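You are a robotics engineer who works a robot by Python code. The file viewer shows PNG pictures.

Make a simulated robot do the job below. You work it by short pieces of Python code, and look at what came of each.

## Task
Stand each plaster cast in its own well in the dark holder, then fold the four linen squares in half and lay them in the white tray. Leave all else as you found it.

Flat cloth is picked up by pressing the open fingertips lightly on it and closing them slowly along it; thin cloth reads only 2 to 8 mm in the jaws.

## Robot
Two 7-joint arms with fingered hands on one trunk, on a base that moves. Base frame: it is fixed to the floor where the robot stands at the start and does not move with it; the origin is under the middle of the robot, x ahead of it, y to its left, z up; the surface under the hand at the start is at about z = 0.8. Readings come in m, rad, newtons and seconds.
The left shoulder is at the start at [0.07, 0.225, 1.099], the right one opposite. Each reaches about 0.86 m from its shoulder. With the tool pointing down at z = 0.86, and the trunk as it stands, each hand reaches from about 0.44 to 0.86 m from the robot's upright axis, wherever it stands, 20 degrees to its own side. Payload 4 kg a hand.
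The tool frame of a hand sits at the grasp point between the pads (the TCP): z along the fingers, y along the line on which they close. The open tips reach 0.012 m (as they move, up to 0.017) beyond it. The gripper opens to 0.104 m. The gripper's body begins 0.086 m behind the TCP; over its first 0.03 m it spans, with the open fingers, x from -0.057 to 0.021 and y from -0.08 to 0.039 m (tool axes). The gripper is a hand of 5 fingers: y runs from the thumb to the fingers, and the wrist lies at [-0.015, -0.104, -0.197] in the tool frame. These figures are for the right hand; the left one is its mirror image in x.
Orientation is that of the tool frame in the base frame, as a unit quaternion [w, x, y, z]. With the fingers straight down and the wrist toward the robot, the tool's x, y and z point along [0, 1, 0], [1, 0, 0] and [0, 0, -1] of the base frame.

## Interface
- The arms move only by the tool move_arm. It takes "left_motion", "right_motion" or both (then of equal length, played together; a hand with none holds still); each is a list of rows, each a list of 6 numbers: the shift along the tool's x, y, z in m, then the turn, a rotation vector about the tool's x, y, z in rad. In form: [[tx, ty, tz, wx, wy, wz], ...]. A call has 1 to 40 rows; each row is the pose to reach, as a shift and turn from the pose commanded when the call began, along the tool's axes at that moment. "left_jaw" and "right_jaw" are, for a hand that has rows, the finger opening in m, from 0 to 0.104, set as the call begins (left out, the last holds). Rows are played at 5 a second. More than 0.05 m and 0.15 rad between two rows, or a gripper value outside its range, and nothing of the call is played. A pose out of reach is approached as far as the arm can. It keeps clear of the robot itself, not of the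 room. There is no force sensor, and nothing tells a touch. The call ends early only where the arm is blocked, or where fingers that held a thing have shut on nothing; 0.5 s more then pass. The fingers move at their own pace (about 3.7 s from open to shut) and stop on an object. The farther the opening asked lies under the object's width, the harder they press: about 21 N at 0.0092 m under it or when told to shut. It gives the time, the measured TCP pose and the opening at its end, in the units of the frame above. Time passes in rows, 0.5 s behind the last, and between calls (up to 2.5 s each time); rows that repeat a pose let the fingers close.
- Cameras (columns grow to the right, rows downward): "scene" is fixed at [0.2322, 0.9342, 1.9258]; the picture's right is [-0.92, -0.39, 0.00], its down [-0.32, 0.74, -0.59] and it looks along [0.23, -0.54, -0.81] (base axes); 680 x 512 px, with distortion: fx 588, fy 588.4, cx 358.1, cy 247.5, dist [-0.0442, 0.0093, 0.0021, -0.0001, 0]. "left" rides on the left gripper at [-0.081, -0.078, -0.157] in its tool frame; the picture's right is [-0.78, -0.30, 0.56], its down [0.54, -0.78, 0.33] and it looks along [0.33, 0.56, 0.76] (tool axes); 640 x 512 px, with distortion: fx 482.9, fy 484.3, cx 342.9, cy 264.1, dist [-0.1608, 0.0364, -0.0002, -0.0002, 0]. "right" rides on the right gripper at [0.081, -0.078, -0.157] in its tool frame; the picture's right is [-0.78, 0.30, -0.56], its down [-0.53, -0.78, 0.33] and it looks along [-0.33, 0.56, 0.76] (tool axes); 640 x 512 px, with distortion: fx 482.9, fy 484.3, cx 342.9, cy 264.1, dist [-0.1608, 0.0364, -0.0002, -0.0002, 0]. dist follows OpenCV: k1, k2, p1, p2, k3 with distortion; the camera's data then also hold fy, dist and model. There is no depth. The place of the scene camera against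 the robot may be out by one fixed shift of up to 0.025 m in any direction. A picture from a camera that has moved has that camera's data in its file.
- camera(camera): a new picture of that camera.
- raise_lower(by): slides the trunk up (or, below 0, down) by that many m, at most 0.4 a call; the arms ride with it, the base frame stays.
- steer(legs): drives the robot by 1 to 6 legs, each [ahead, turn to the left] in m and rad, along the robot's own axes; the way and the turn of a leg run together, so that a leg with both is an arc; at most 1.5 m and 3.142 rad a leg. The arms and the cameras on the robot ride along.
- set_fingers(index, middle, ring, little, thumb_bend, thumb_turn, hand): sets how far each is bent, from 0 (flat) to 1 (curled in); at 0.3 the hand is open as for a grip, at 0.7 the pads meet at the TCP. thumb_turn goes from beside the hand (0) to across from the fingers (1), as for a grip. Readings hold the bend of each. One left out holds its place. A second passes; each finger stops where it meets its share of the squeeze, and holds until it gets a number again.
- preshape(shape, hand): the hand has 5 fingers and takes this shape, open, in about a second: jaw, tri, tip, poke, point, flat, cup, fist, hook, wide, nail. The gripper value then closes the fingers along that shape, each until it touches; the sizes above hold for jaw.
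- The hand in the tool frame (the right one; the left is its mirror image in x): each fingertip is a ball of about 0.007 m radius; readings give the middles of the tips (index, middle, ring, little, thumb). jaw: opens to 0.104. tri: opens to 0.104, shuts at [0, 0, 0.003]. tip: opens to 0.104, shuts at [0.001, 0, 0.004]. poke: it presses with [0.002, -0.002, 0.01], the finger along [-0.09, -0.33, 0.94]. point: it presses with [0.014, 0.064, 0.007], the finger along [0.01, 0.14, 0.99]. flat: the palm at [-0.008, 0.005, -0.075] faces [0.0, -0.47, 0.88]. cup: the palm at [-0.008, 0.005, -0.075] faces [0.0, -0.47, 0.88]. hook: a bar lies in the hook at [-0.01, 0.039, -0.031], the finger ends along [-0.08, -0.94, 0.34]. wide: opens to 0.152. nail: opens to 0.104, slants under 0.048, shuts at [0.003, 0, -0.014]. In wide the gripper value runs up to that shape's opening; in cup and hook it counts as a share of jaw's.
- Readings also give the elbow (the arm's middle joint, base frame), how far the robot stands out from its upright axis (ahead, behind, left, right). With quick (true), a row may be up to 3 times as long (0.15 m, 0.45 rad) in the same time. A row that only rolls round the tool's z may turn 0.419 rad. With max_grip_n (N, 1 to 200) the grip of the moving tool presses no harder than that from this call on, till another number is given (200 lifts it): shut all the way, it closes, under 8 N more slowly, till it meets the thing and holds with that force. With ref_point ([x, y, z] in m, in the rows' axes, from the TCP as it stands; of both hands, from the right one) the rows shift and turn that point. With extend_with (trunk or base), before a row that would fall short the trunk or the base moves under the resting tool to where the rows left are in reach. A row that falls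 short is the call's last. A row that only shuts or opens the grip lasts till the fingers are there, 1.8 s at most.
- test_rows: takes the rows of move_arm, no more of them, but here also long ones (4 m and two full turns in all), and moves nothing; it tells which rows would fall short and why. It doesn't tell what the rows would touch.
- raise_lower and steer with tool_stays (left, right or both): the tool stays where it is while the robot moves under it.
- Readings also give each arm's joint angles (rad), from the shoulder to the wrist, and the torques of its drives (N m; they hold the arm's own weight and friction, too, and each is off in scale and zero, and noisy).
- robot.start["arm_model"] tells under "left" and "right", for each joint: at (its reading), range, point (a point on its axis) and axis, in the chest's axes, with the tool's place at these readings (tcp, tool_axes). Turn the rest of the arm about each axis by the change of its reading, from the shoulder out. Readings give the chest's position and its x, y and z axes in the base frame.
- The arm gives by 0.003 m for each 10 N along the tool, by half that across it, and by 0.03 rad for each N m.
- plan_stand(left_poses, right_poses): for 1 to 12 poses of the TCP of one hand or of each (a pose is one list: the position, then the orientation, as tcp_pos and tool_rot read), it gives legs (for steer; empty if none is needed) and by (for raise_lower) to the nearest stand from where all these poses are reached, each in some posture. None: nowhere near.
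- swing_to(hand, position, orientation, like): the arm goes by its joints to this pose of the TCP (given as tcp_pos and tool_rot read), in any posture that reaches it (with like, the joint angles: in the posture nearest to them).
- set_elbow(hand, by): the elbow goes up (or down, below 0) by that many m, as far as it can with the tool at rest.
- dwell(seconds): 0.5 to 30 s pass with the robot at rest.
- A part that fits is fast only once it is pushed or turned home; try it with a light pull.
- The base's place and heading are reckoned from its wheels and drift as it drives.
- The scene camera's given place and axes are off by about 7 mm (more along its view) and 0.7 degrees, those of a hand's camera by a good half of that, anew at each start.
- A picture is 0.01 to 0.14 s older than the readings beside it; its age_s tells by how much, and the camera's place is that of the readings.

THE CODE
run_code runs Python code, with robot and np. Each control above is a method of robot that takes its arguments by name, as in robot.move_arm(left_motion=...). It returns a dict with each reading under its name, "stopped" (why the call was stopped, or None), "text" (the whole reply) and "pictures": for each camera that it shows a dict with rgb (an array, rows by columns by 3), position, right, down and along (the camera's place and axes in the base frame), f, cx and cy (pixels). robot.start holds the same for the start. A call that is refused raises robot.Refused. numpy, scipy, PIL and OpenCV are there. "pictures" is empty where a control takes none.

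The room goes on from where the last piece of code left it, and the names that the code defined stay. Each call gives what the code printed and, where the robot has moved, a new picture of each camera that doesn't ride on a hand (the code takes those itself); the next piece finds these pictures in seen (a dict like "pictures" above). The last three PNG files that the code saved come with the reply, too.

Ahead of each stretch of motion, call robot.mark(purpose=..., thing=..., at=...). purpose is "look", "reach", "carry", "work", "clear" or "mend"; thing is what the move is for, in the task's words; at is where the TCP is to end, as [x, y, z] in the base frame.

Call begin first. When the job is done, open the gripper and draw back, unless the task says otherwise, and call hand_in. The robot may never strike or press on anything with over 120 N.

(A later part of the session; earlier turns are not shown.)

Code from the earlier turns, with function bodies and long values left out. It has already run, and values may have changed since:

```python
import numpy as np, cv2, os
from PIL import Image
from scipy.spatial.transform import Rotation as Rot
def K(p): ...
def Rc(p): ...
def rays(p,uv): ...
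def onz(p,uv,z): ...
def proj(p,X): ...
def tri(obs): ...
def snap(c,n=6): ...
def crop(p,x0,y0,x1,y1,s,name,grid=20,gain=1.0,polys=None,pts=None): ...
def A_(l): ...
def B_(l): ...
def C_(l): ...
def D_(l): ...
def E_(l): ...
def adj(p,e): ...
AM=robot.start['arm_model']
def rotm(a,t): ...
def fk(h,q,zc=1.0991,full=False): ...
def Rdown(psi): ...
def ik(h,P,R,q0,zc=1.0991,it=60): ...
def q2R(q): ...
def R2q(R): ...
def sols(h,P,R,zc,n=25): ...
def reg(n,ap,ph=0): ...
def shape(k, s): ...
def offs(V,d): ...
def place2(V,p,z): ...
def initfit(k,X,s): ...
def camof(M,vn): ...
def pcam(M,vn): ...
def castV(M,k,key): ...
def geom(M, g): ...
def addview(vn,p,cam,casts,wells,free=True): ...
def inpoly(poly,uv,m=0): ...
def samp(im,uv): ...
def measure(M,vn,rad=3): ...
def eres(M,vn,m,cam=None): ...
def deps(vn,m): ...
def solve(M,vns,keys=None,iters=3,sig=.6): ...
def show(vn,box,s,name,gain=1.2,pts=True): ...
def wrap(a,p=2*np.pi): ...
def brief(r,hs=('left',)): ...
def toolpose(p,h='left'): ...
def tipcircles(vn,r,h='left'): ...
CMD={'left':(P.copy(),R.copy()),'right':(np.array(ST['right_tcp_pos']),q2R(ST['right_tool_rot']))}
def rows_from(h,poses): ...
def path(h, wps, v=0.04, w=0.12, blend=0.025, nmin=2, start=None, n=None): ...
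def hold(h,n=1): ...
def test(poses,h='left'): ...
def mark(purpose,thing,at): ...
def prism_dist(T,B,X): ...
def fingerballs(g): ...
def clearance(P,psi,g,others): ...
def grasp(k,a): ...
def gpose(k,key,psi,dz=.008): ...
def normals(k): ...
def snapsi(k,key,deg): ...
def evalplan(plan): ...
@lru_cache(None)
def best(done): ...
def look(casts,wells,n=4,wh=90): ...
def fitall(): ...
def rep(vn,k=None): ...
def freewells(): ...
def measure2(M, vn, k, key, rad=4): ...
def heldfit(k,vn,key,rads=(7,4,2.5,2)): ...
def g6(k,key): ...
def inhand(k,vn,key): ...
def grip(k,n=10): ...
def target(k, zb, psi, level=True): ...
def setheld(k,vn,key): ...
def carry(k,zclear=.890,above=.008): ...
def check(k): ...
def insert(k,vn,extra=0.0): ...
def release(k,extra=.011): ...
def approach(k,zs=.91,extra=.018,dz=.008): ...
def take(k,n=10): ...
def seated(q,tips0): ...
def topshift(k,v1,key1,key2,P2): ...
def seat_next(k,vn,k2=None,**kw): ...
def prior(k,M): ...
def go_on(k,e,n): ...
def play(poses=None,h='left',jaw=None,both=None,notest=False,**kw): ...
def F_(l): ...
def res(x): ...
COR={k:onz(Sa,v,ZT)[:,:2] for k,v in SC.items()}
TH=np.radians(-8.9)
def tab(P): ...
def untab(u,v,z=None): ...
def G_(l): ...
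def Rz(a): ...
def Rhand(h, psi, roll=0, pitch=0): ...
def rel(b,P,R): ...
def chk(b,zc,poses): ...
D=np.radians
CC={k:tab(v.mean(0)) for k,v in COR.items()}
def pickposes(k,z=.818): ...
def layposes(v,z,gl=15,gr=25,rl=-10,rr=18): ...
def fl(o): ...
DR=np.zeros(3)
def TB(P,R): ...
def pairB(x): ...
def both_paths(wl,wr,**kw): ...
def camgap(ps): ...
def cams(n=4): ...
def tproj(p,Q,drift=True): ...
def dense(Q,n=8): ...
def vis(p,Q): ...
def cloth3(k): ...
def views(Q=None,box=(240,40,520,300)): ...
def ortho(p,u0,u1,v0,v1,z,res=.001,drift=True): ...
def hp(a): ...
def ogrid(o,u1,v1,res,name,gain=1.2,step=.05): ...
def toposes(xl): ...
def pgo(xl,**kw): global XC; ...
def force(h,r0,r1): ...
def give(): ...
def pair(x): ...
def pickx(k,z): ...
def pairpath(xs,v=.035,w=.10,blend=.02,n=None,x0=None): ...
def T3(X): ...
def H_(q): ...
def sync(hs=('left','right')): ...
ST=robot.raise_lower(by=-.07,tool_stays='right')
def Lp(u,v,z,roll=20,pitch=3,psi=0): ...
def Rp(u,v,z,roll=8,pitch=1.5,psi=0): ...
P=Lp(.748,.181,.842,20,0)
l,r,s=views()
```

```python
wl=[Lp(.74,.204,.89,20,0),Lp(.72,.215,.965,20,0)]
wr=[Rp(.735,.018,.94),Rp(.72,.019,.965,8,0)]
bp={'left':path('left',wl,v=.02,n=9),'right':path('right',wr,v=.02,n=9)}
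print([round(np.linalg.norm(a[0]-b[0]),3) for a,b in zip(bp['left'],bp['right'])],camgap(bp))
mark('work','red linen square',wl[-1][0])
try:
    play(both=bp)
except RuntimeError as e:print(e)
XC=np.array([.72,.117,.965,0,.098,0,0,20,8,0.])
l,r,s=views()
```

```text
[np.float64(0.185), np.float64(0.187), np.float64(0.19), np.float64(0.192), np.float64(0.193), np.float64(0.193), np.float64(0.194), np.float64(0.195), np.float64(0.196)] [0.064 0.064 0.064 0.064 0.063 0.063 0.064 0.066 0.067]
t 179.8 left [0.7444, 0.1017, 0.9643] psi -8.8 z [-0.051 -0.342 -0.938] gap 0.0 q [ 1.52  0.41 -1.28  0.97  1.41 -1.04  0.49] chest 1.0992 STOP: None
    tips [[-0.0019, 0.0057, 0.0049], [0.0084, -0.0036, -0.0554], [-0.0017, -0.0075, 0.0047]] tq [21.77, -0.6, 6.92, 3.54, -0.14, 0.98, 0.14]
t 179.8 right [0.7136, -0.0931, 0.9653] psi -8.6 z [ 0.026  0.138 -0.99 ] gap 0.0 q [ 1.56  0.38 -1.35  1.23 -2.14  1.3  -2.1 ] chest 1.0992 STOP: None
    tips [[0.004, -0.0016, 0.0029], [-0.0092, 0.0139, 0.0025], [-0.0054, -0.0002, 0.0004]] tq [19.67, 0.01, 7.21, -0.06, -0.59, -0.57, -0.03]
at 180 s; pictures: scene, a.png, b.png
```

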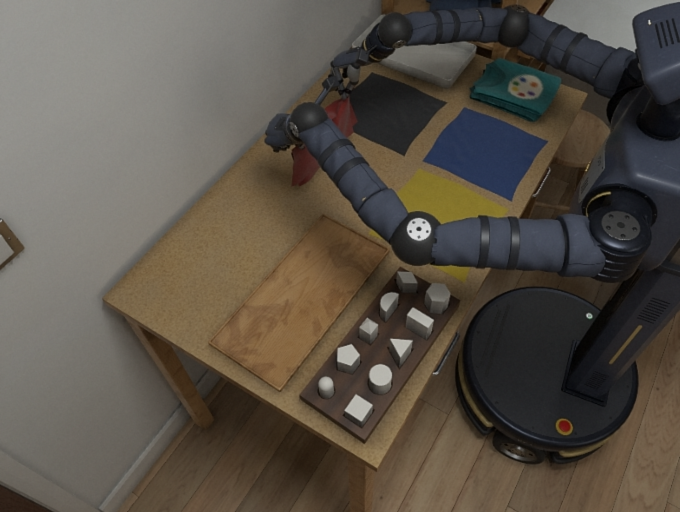

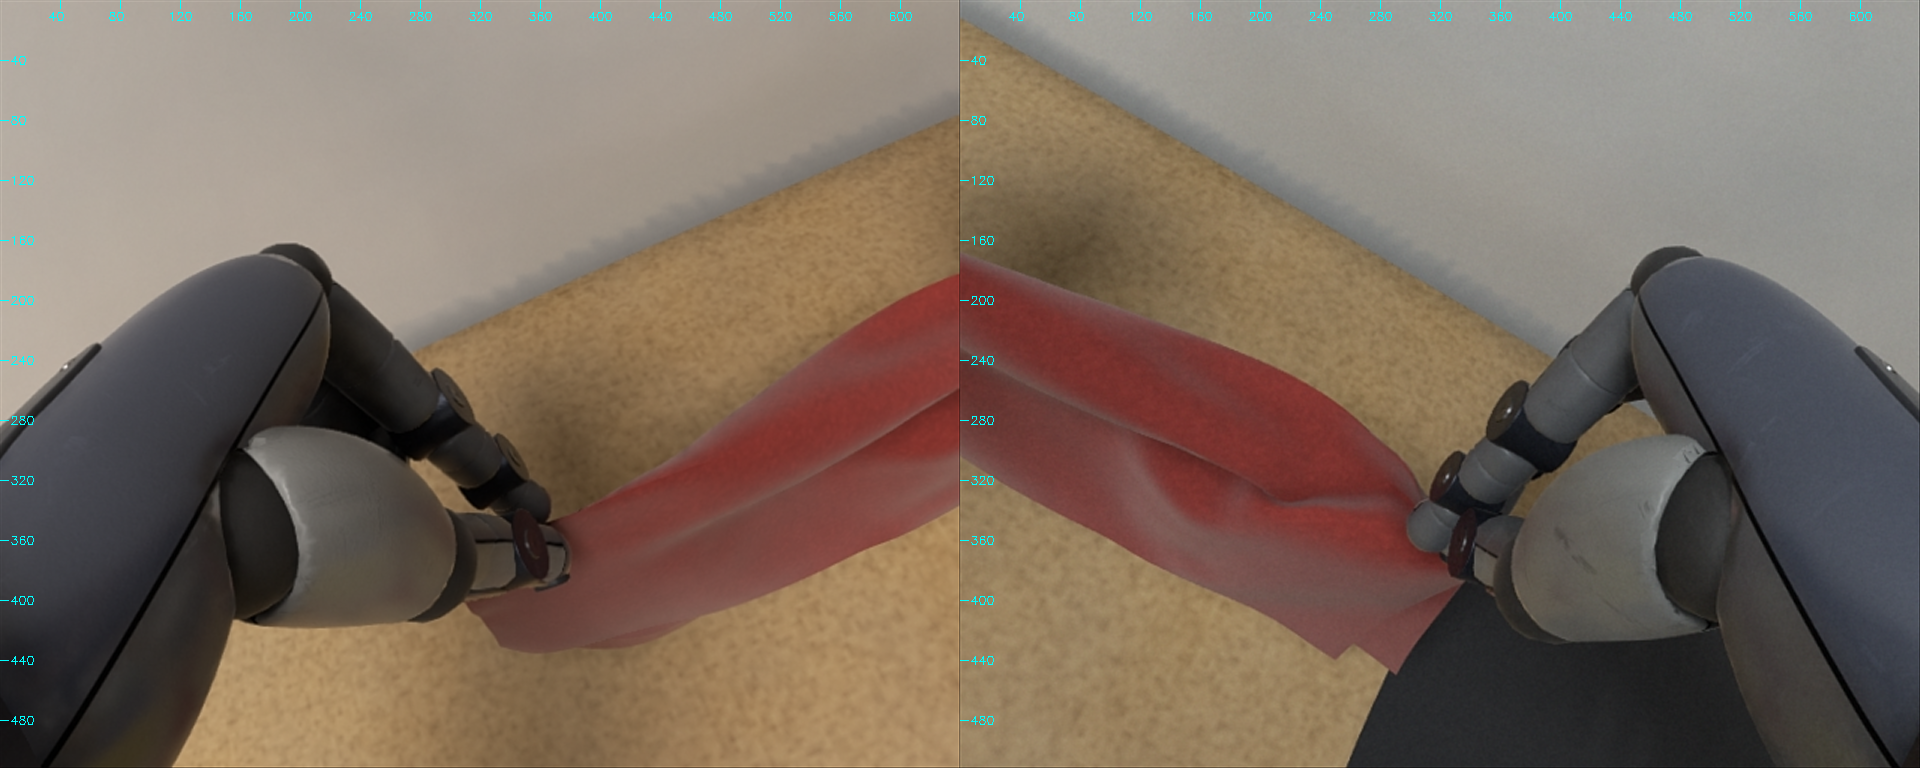

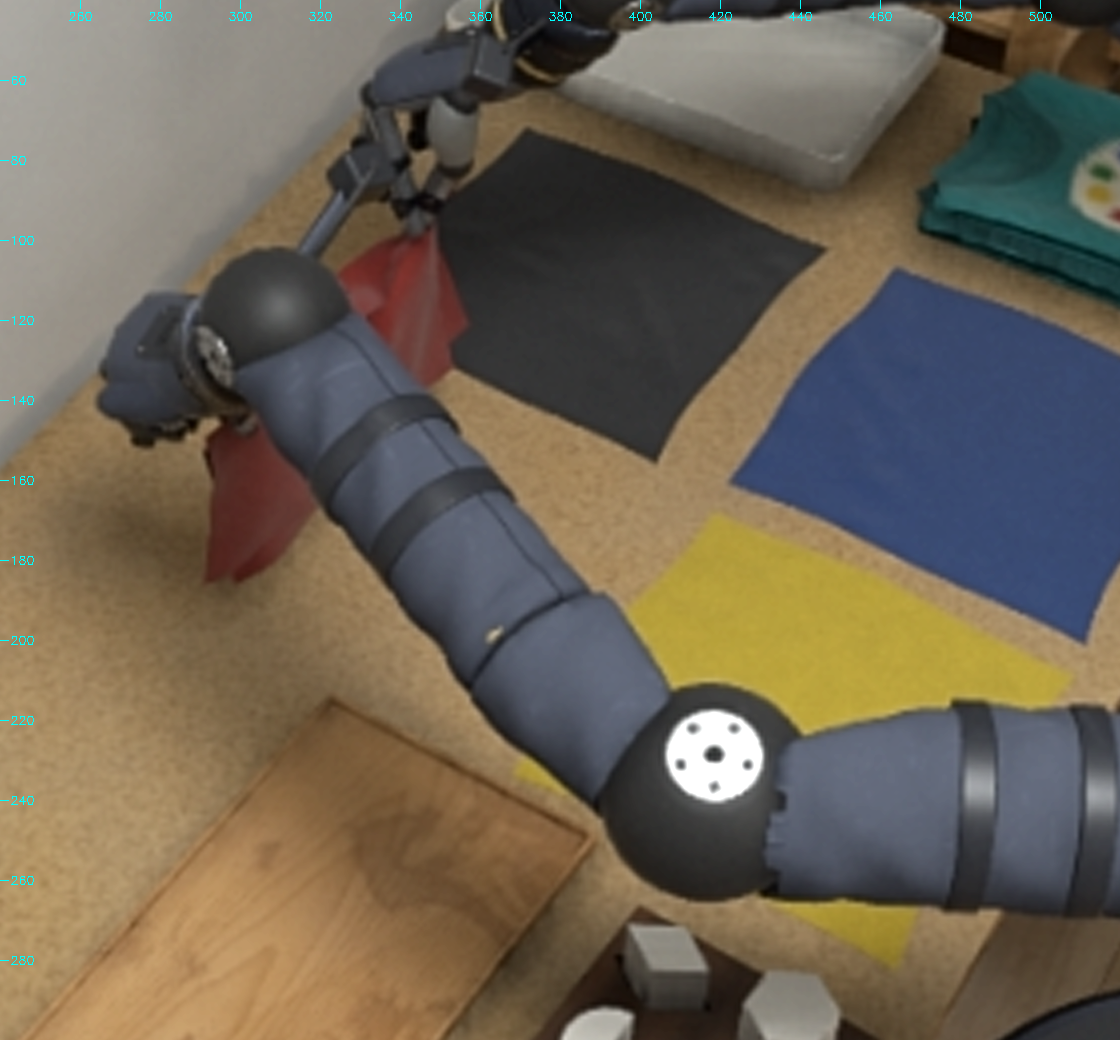

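```python
print({h:np.round(AM[h]['range'],2).tolist() for h in AM})
def qnow():return {h:np.array(ST[h+'_joint angles']) for h in('left','right')}
def track(b,zc,xs,q0=None,it=25):
    # xs: pair states in the table frame, b: (u,v,heading deg)
    q=dict(q0 or qnow());out=[]
    bb=(b[0],b[1],D(b[2]))
    for x in xs:
        row={}
        for h,(P,R) in pair(x).items():
            p,r=rel(bb,P,R);qq,e,mg=ik(h,p,r,q[h],zc,it=it);q[h]=qq
            pt=fk(h,qq,zc,True)[3];row[h]=(mg if e<1e-3 else -e*10,qq,(Rz(bb[2])@pt.T).T+[b[0],b[1],0])
        out.append(row)
    return out,q
def xmove(x,b0,b1):
    # the pair state x rides along with the base from b0 to b1
    x=np.array(x,float);d=Rz(D(b1[2]-b0[2]))[:2,:2]@(x[:2]-b0[:2]);x[:2]=d+b1[:2];x[3]+=b1[2]-b0[2];return x
B0=np.array([0,0,8.9]);BL=np.array([.15,-.13,-34.])
def layx(v,z,gl=15,gr=25,rl=-10,rr=18,s=.1,u=.748,pt=0):return np.array([u,v,z,-90,s,gl,gr,rl,rr,pt],float)
for BLc in [(.15,-.13,-34),(.15,-.13,-25),(.15,-.16,-25),(.12,-.15,-20),(.15,-.05,-35),(.15,-.2,-15)]:
  for zc in(1.1,1.2):
    BLc=np.array(BLc,float)
    xs=[layx(-.28,.98),layx(-.3,.93),layx(-.34,.905),layx(-.41,.88),layx(-.44,.825)]
    xc=xmove(xs[0],BLc,B0)
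    o1,q=track(B0,zc,pairpath([xc],n=8))
    o2,q=track(BLc,zc,xs,q,it=40)
    print(BLc,zc,xc[:4].round(2),'L',np.round([r['left'][0] for r in o1[-1:]+o2],2),'R',np.round([r['right'][0] for r in o1[-1:]+o2],2),'elbR',o2[-1]['right'][2][3].round(2),'elbL',o2[-1]['left'][2][3].round(2),'q4',o2[-1]['left'][1][3].round(2))
```

```text
{'left': [[-1.15, 2.97], [-0.4, 2.57], [-2.57, 2.57], [0.03, 2.51], [-2.86, 2.86], [-2.01, 2.01], [-3.0, 3.0]], 'right': [[-1.15, 2.97], [-0.4, 2.57], [-2.57, 2.57], [0.03, 2.51], [-2.86, 2.86], [-2.01, 2.01], [-3.0, 3.0]]}
[  0.15  -0.13 -34.  ] 1.1 [  0.54   0.3    0.98 -47.1 ] L [0.83 0.83 0.93 0.97 0.87 0.75] R [0.26 0.26 0.29 0.38 0.53 0.55] elbR [ 0.33 -0.57  1.13] elbL [ 0.64 -0.08  1.03] q4 0.87
[  0.15  -0.13 -34.  ] 1.2 [  0.54   0.3    0.98 -47.1 ] L [1.01 1.01 1.1  1.07 0.83 0.63] R [0.24 0.24 0.26 0.35 0.5  0.45] elbR [ 0.34 -0.56  1.16] elbL [ 0.62 -0.1   1.09] q4 0.67
[  0.15  -0.13 -25.  ] 1.1 [  0.58   0.21   0.98 -56.1 ] L [0.84 0.84 0.92 0.81 0.56 0.38] R [0.43 0.43 0.45 0.55 0.54 0.52] elbR [ 0.35 -0.59  1.14] elbL [ 0.59 -0.12  1.04] q4 0.45
[  0.15  -0.13 -25.  ] 1.2 [  0.58   0.21   0.98 -56.1 ] L [ 0.98  0.98  0.92  0.78  0.5  -0.2 ] R [0.41 0.4  0.43 0.52 0.49 0.41] elbR [ 0.37 -0.58  1.17] elbL [ 0.55 -0.16  1.11] q4 0.06
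[  0.15  -0.16 -25.  ] 1.1 [  0.56   0.23   0.98 -56.1 ] L [0.83 0.83 0.92 0.9  0.67 0.54] R [0.35 0.34 0.37 0.47 0.54 0.51] elbR [ 0.37 -0.6   1.14] elbL [ 0.61 -0.1   1.03] q4 0.7
[  0.15  -0.16 -25.  ] 1.2 [  0.56   0.23   0.98 -56.1 ] L [1.   0.99 1.   0.87 0.63 0.36] R [0.33 0.32 0.34 0.44 0.48 0.44] elbR [ 0.38 -0.59  1.17] elbL [ 0.58 -0.14  1.09] q4 0.39
[  0.12  -0.15 -20.  ] 1.1 [  0.61   0.19   0.98 -61.1 ] L [ 0.79  0.79  0.75  0.62 -0.03 -0.31] R [0.44 0.44 0.47 0.56 0.54 0.52] elbR [ 0.36 -0.6   1.14] elbL [ 0.55 -0.12  1.04] q4 0.36
[  0.12  -0.15 -20.  ] 1.2 [  0.61   0.19   0.98 -61.1 ] L [ 0.81  0.81  0.74  0.59 -0.21 -0.59] R [0.43 0.42 0.45 0.52 0.49 0.44] elbR [ 0.37 -0.59  1.17] elbL [ 0.51 -0.15  1.1 ] q4 0.08
[  0.15  -0.05 -35.  ] 1.1 [  0.59   0.25   0.98 -46.1 ] L [ 0.85  0.85  0.94  0.87  0.59 -0.03] R [0.45 0.44 0.47 0.55 0.62 0.6 ] elbR [ 0.29 -0.53  1.12] elbL [ 0.58 -0.13  1.06] q4 0.14
[  0.15  -0.05 -35.  ] 1.2 [  0.59   0.25   0.98 -46.1 ] L [ 1.01  1.01  0.99  0.84  0.44 -0.36] R [0.43 0.42 0.44 0.52 0.52 0.43] elbR [ 0.3  -0.52  1.16] elbL [ 0.56 -0.13  1.1 ] q4 0.06
[  0.15  -0.2  -15.  ] 1.1 [  0.58   0.17   0.98 -66.1 ] L [0.82 0.82 0.81 0.7  0.46 0.29] R [0.41 0.41 0.44 0.52 0.48 0.45] elbR [ 0.42 -0.63  1.15] elbL [ 0.57 -0.14  1.04] q4 0.44
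[  0.15  -0.2  -15.  ] 1.2 [  0.58   0.17   0.98 -66.1 ] L [ 0.87  0.86  0.8   0.67  0.4  -0.2 ] R [0.39 0.38 0.41 0.47 0.43 0.41] elbR [ 0.43 -0.62  1.18] elbL [ 0.54 -0.18  1.11] q4 0.06
at 180 s; pictures: none, as the robot has not moved
```

```python
o1,qL=track(np.array([.15,-.14,-30.]),1.15,[layx(-.28,.98),layx(-.34,.905)],track(B0,1.15,pairpath([xmove(layx(-.28,.98),np.array([.15,-.14,-30.]),B0)],n=8))[1],it=40)
print(qL)
def px(k,ph,z,gl,gr,rl,rr,s=.1025):return np.array([CC[k][0]+.003,CC[k][1]-.004,z,ph,s,gl,gr,rl,rr,0.])
print(CC)
for hd in(-25,-32,-40):
  BLc=np.array([.15,-.14,hd],float)
  for k in('black','blue','yellow'):
    for ph,prm in((-90,(10,15,-5,18)),(0,(-5,-10,20,10))):
      res=[]
      for t in(0,.1,.2,.3,.4,.5):
        b=BLc-t*np.array([np.cos(D(hd)),np.sin(D(hd)),0])
        o,q=track(b,1.15,[px(k,ph,.95,*prm),px(k,ph,.812,*prm)],qL,it=60)
        res.append('%5.2f/%5.2f'%(min(r['left'][0] for r in o),min(r['right'][0] for r in o)))
      print(hd,k,ph,' '.join(res))
```

```text
{'left': array([ 1.3435,  0.5898, -1.3158,  1.2104,  1.3255, -0.9558, -0.2459]), 'right': array([ 1.7886,  0.0093, -1.9844,  1.7044, -2.0819,  1.4068, -0.6037])}
{'red': array([0.69 , 0.122]), 'black': array([ 0.6911, -0.1473]), 'blue': array([ 0.3929, -0.1541]), 'yellow': array([0.3867, 0.1193])}
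-25 black -90  0.92/-0.23  0.85/-0.03 -0.48/-0.62 -1.55/-2.41 -2.60/-2.18 -3.65/-2.50
-25 black 0  0.18/ 0.45  0.52/ 0.36  0.92/-0.35  0.86/-1.51 -0.74/-2.69 -2.06/-3.85
-25 blue -90 -0.92/-1.21  0.19/-0.16  0.56/ 0.12  0.93/ 0.28  0.73/ 0.36 -0.78/ 0.33
-25 blue 0 -3.73/-1.09 -4.21/ 0.08 -0.94/ 0.32  0.19/ 0.55  0.56/ 0.58  0.83/-0.14
-25 yellow -90  0.03/-4.30  0.19/-4.13  0.43/-2.71  0.75/-2.24  0.83/-2.17  0.41/-2.53
-25 yellow 0  0.08/-1.43 -1.08/-0.35  0.05/ 0.07  0.21/ 0.14  0.45/ 0.12  0.77/-0.76
-32 black -90  0.81/-0.78  0.88/-0.61 -0.19/-1.17 -1.21/-2.94 -2.26/-2.55 -3.30/-2.77
-32 black 0  0.12/ 0.30  0.42/ 0.21  0.78/-0.81  0.99/-1.72 -0.24/-2.84 -1.59/-3.96
-32 blue -90 -1.47/-1.47  0.09/-0.26  0.45/ 0.10  0.86/ 0.27  0.90/ 0.36 -0.48/ 0.33
-32 blue 0 -3.35/-0.65 -3.99/ 0.15 -1.48/ 0.36  0.10/ 0.55  0.45/ 0.58  0.74/-0.38
-32 yellow -90 -0.52/-4.37  0.13/-4.08  0.32/-2.77  0.59/-2.23  0.92/-1.91  0.82/-2.00
-32 yellow 0  0.14/-1.68  0.04/-0.64 -0.30/ 0.04  0.07/ 0.12  0.27/ 0.12  0.55/-0.72
-40 black -90  0.71/-1.46  0.93/-1.26  0.60/-1.66 -0.78/-2.75 -1.82/-2.90 -2.86/-3.08
-40 black 0  0.07/ 0.14  0.31/-0.01  0.63/-1.38  0.96/-2.16  0.70/-3.01 -0.94/-4.04
-40 blue -90 -2.17/-2.91 -0.22/-0.38  0.33/ 0.09  0.72/ 0.27  0.95/ 0.36 -0.03/ 0.35
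-40 blue 0 -3.53/-0.18 -3.82/ 0.23 -2.27/ 0.42 -0.21/ 0.53  0.34/ 0.36  0.61/-1.39
-40 yellow -90 -1.57/-4.44  0.03/-4.08  0.20/-2.87  0.42/-2.22  0.72/-1.62  0.93/-1.43
-40 yellow 0 -0.31/-1.82  0.07/-0.95 -0.35/ 0.03 -0.57/ 0.10  0.08/ 0.11  0.32/-0.22
at 180 s; pictures: none, as the robot has not moved
```

```python
BL=np.array([.165,-.11,-33.7])
xs=[layx(-.27,.98),layx(-.3,.93),layx(-.34,.905),layx(-.41,.88),layx(-.45,.822)]
xc=xmove(layx(-.27,.98,s=.099),BL,B0);print(xc)
xl=pairpath([xc],v=.035,w=.11)
print(len(xl),camgap(toposes(xl)))
o1,q=track(B0,1.1,xl);o2,q=track(BL,1.1,xs,q,it=40)
print('L',np.round([r['left'][0] for r in o1+o2],2),'R',np.round([r['right'][0] for r in o1+o2],2))
print(o2[-1]['left'][1],o2[-1]['right'][1],o2[-1]['right'][2][3],o2[-1]['left'][2][3])
allx=xl+[xmove(x,BL,B0) for x in xs]
tp=toposes(allx)
print(robot.test_rows(**{h+'_motion':rows_from(h,tp[h]) for h in tp})['text'])
```

```text
[  0.5374   0.2768   0.98   -47.4      0.099   15.      25.     -10.      18.       0.    ]
11 [0.065 0.061 0.056 0.052 0.049 0.046 0.044 0.044 0.044 0.046 0.047]
L [0.81 0.85 0.89 0.87 0.85 0.84 0.83 0.83 0.83 0.83 0.83 0.83 0.93 0.97 0.82 0.65] R [0.72 0.7  0.67 0.64 0.61 0.58 0.55 0.52 0.43 0.34 0.31 0.31 0.36 0.45 0.58 0.54]
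[ 1.3498  0.2515 -1.3421  0.7938  1.2763 -0.8763 -0.2494] [ 1.7002  0.2789 -2.0261  1.7095 -2.2578  1.2307 -0.8051] [ 0.3241 -0.5752  1.1329] [ 0.6472 -0.0854  1.0333]
every row is in reach
left fingertips at the last pose, as now bent (base frame): [[0.761, 0.092, 0.816], [0.754, 0.098, 0.877], [0.762, 0.11, 0.887], [0.767, 0.119, 0.895], [0.751, 0.102, 0.816]]
right fingertips at the last pose, as now bent (base frame): [[0.592, -0.011, 0.82], [0.598, -0.029, 0.816], [0.564, -0.051, 0.877], [0.556, -0.061, 0.877], [0.588, -0.019, 0.819]]
at 180 s; pictures: scene
```

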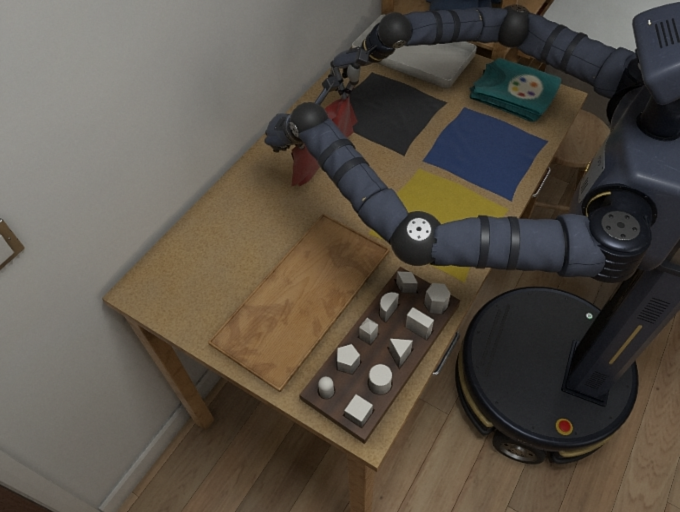

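```python
xc=xmove(layx(-.275,.985,s=.099),BL,B0)
xl=pairpath([xc],v=.035,w=.11)
mark('carry','red linen square',pairB(layx(-.275,.985))['right'][0])
pgo(xl)
l,r,s=views(box=(280,40,560,300))
```

```text
t 183.1 left [0.6583, 0.2419, 0.9837] psi -41.1 z [ 0.118  0.126 -0.985] gap 0.0 q [ 1.56  0.82 -1.29  1.44  1.44 -1.17 -0.16] chest 1.0986 STOP: None
    tips [[-0.0019, 0.0057, 0.0049], [0.0084, -0.0036, -0.0554], [-0.0017, -0.0075, 0.0047]] tq [17.98, -0.04, 8.74, 3.31, -0.16, 0.8, 0.16]
t 183.1 right [0.4928, 0.1306, 0.9845] psi -31.0 z [ 0.163  0.26  -0.952] gap 0.0 q [ 1.8  -0.05 -1.57  1.67 -2.04  1.75 -0.83] chest 1.0986 STOP: None
    tips [[0.004, -0.0016, 0.0029], [-0.0092, 0.0139, 0.0025], [-0.0054, -0.0002, 0.0004]] tq [14.84, 1.63, 7.96, -2.12, -0.78, 0.14, -0.07]
at 184 s; pictures: scene, a.png, b.png
```

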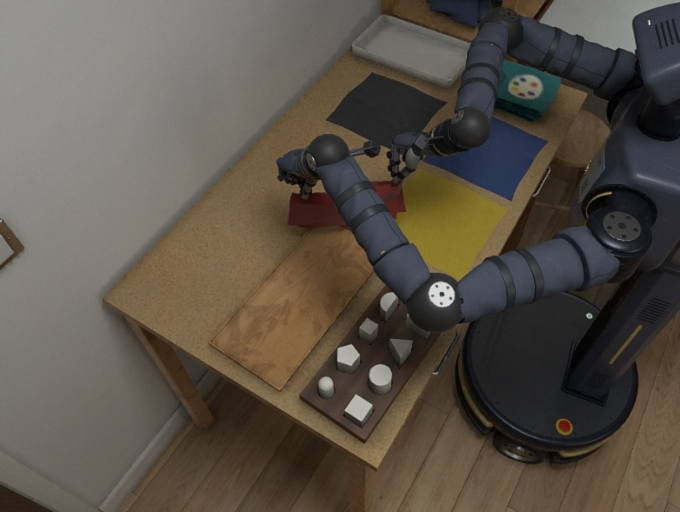

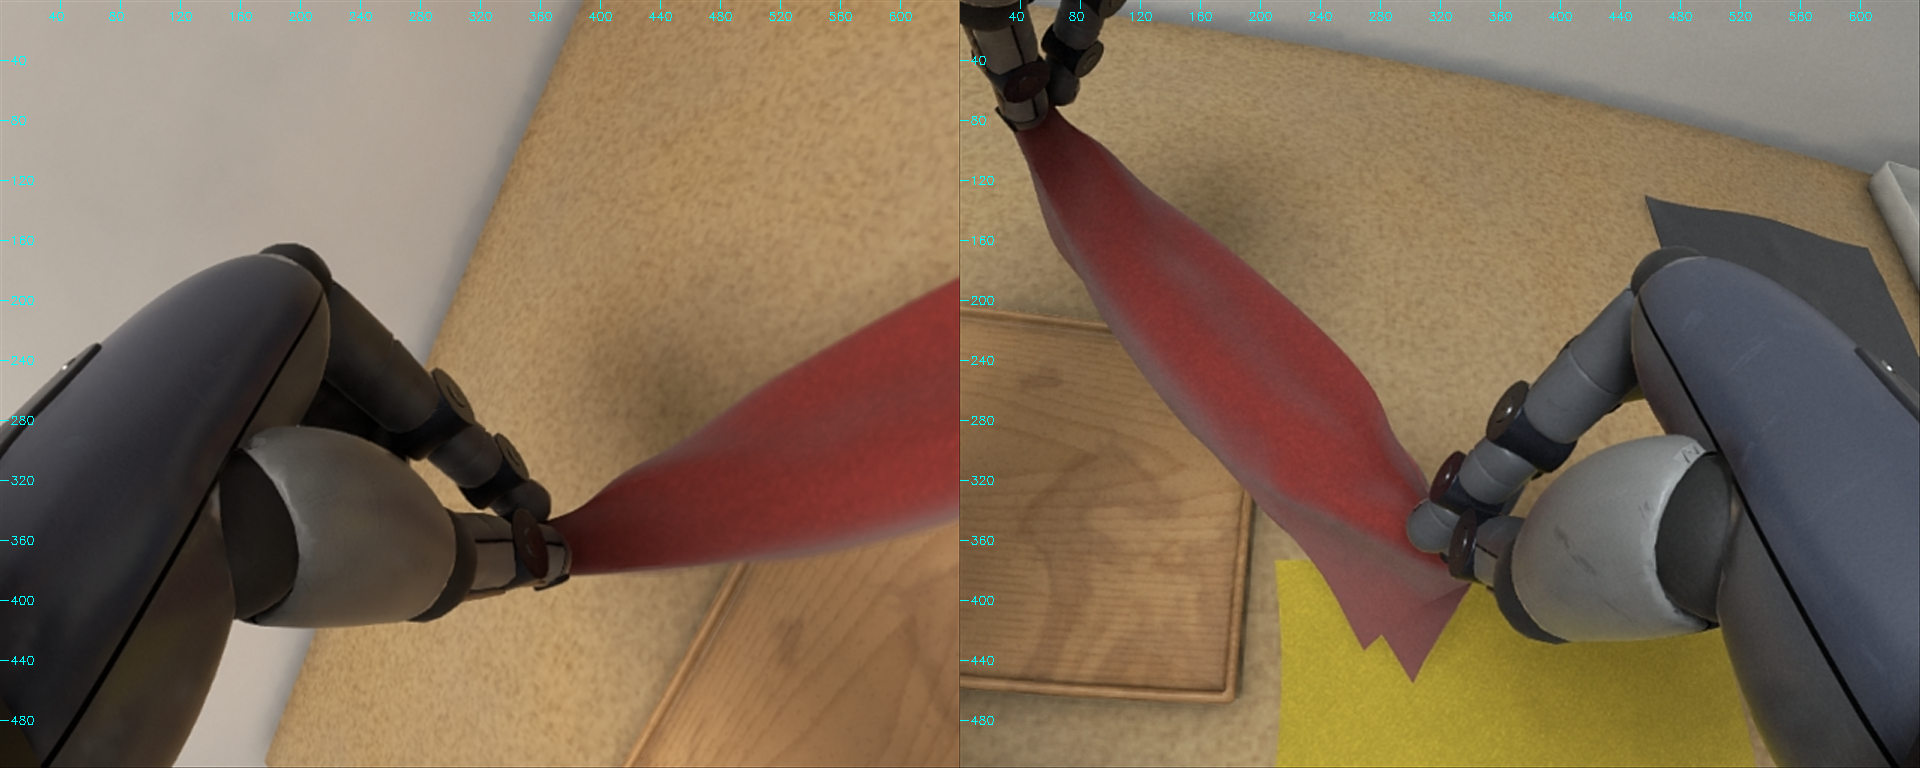

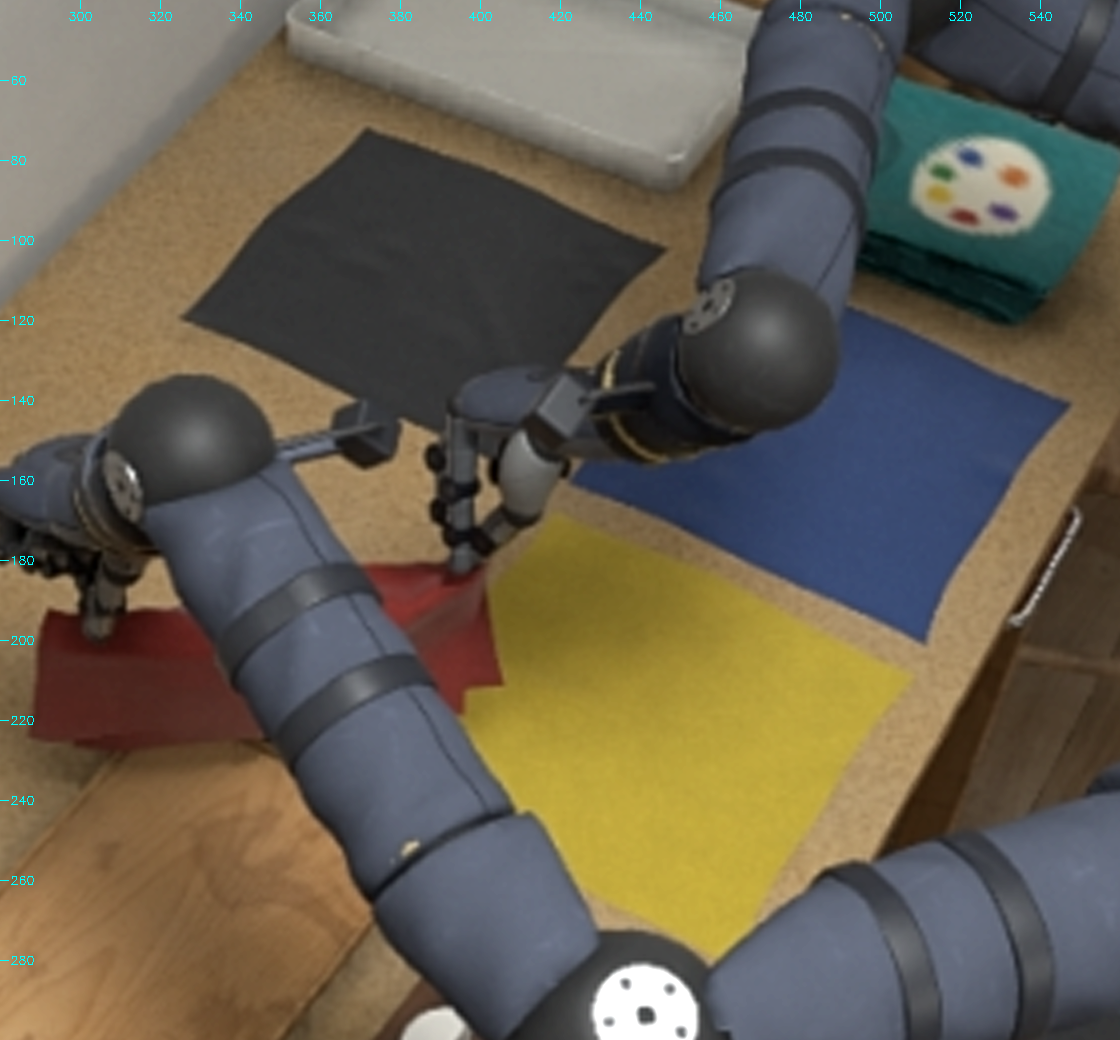

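```python
def odo():return np.array(ST['robot x, y, heading'])
def iTB(P,R=np.eye(3)):
    A=Rz(DR[2]+TH);return A.T@(np.array(P,float)-[DR[0],DR[1],0]),A.T@R
def bpose():
    o=odo();p,_=iTB([o[0],o[1],0]);return np.array([p[0],p[1],np.degrees(o[2]-DR[2]-TH)])
def hparams(h,R):
    s=1 if h=='left' else -1
    e=Rot.from_matrix(Rdown(0).T@R).as_euler('ZYX')
    return np.degrees([-e[0],-s*e[1],-e[2]])
def xcmd():
    (Pl,Rl),(Pr,Rr_)=iTB(*CMD['left']),iTB(*CMD['right']);c=(Pl+Pr)/2;d=(Pl-Pr)/2
    ph=np.degrees(np.arctan2(-d[0],d[1]));a=hparams('left',Rl);b=hparams('right',Rr_)
    return np.array([*c,ph,np.hypot(d[0],d[1]),a[0]-ph,b[0]-ph,a[1],b[1],(a[2]+b[2])/2])
def drive(legs,**kw):
    global ST,XC
    o0=odo();z0=ST['chest position'][2];r=robot.steer(legs=[[float(a),float(b)] for a,b in legs],**kw);ST=r;o1=odo();A=Rz(o1[2]-o0[2])
    for h in CMD:
        P,R=CMD[h];CMD[h]=(A@(P-[o0[0],o0[1],0])+[o1[0],o1[1],0],A@R)
        print(h,'cmd-meas mm',((CMD[h][0]-r[h+'_tcp_pos'])*1000).round(1))
    XC=xcmd();print('t',r['t'],'stop',r['stopped'],'odo',o1,'table',bpose().round(3),'XC',XC.round(3));return r
print(xcmd().round(3),XC.round(3),bpose())
assert np.allclose(xcmd(),XC,atol=1e-3)
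mark('carry','red linen square',pairB(layx(-.27,.985))['right'][0])
b=bpose()
r=drive([[0,D(-33.7-b[2])],[.19,0]])
print(r['text'][:300])
l,r,s=views(box=(320,0,600,260))
```

```text
[  0.541   0.273   0.985 -47.4     0.099  15.     25.    -10.     18.      0.   ] [  0.541   0.273   0.985 -47.4     0.099  15.     25.    -10.     18.      0.   ] [-0.0019 -0.0011  9.0146]
left cmd-meas mm [ 0.6 -4.7  0.9]
right cmd-meas mm [ 2.3 -3.3  0.5]
t 188.4 stop None odo [ 0.1338 -0.1211 -0.732 ] table [  0.151  -0.099 -33.041] XC [  0.738  -0.259   0.985 -89.455   0.099  15.     25.    -10.     18.      0.   ]
t: 188.4
left_tcp_pos: [0.786, -0.3795, 0.9841]
left_tool_rot: [-0.005, 0.995, 0.057, 0.087]
left_finger_gap: 0.0
left_shape: tip
left_bend: [0.67, 0.98, 1.0, 1.0, 0.7, 1.0]
left_fingertips: [[-0.0019, 0.0057, 0.0049], [0.0084, -0.0036, -0.0554], [0.0255, -0.0055, -0.062], [0.0363, -0.0069, -0.0682]
at 190 s; pictures: scene, a.png, b.png
```

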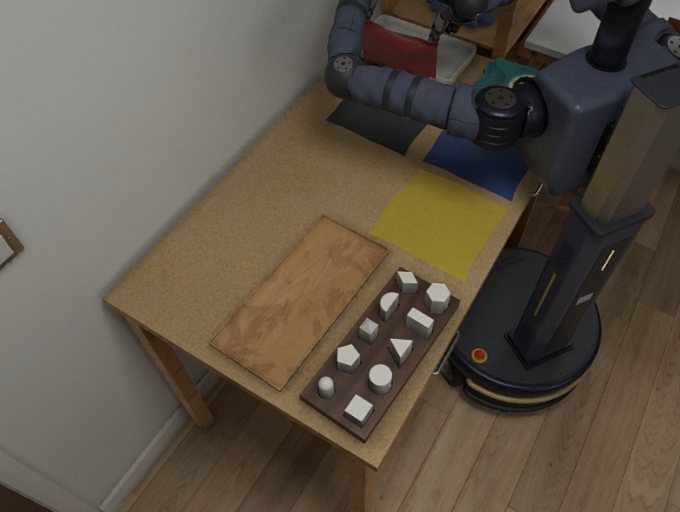

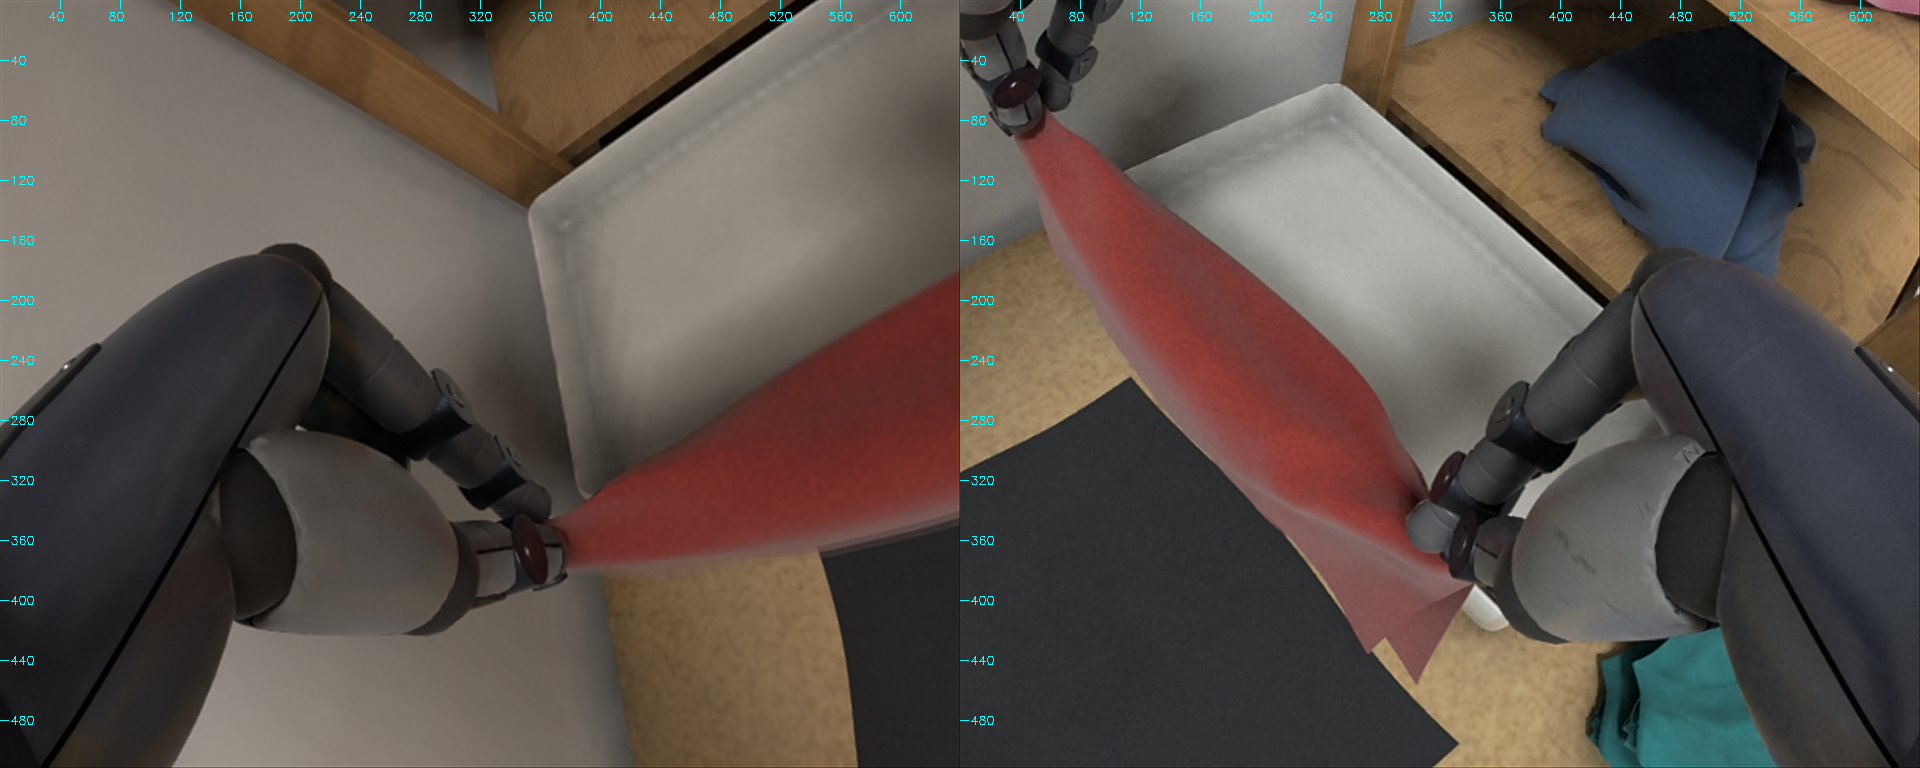

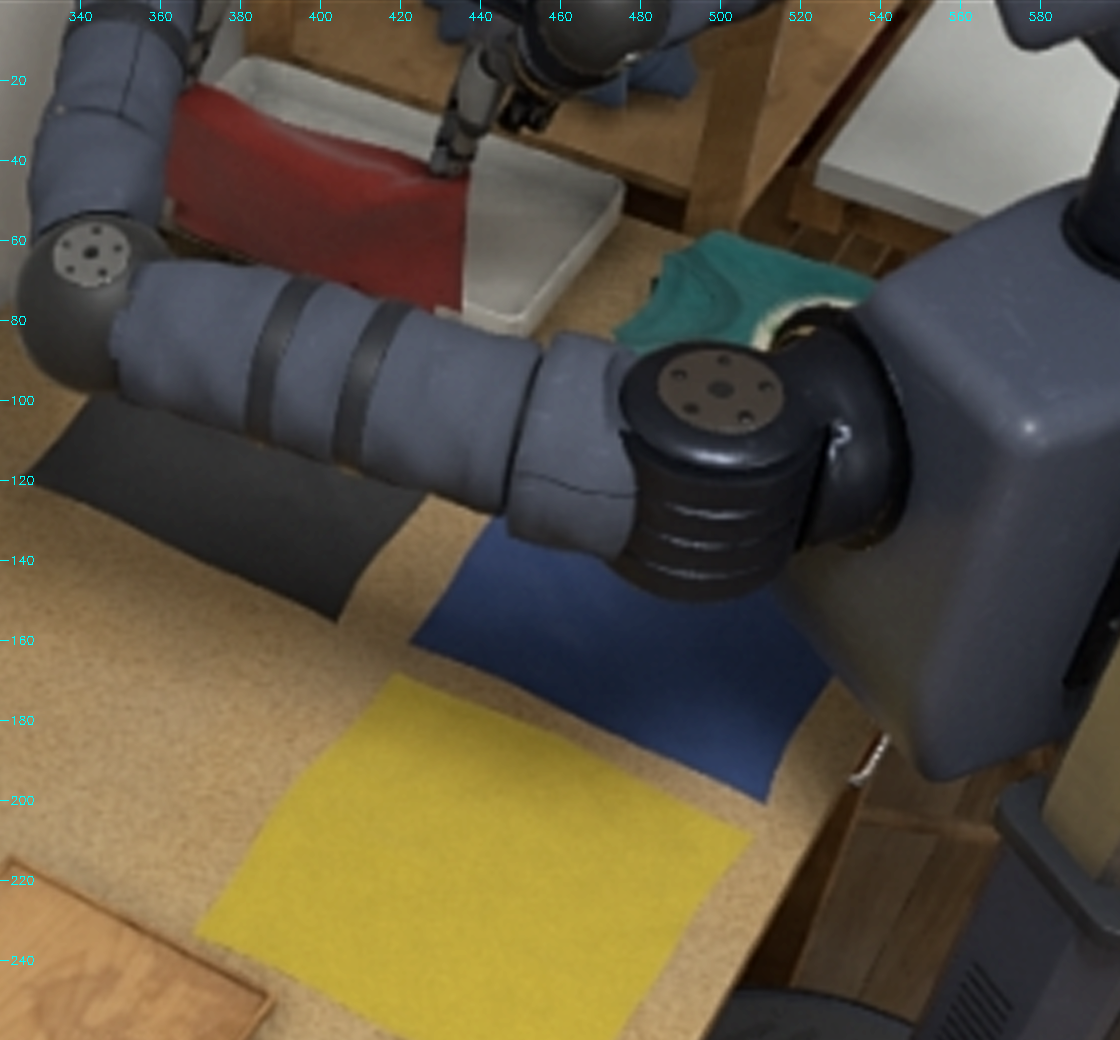

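```python
print(l['read'])
print({h:toolpose(snap(h,1),h)[0] for h in('left','right')},{h:CMD[h][0] for h in CMD})
print(COR)
def ton(p,uv,z):return np.array([iTB(q)[0] for q in onz(p,np.array(uv,float).reshape(-1,2),z)])
crop(r,60,20,480,512,2.4,'a.png',grid=20,gain=1.2)
crop(l,320,0,640,400,3,'b.png',grid=20,gain=1.3)
o=ortho(r,.5,.95,-.6,-.1,.843);o2=ortho(l,.5,.95,-.6,-.1,.843)
a=ogrid(o,.95,-.1,.001,'c.png');b=ogrid(o2,.95,-.1,.001,'c.png');Image.fromarray(np.hstack([a,b])).resize((2000,900)).save('c.png')
```

```text
{'stopped': None, 'taken': ''}
{'left': array([ 0.7867, -0.3793,  0.9833]), 'right': array([ 0.5895, -0.3515,  0.984 ])} {'left': array([ 0.7866, -0.3842,  0.985 ]), 'right': array([ 0.5907, -0.3554,  0.985 ])}
{'red': array([[ 0.8401,  0.1205],
       [ 0.8025, -0.1228],
       [ 0.5566, -0.0821],
       [ 0.5929,  0.1583]]), 'black': array([[ 0.8024, -0.1531],
       [ 0.7648, -0.3936],
       [ 0.5178, -0.354 ],
       [ 0.555 , -0.109 ]]), 'blue': array([[ 0.5068, -0.1132],
       [ 0.4694, -0.3544],
       [ 0.2224, -0.314 ],
       [ 0.2588, -0.0706]]), 'yellow': array([[ 0.5423,  0.1608],
       [ 0.5055, -0.0849],
       [ 0.2597, -0.0426],
       [ 0.2944,  0.1991]])}
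at 190 s; pictures: a.png, b.png, c.png
```

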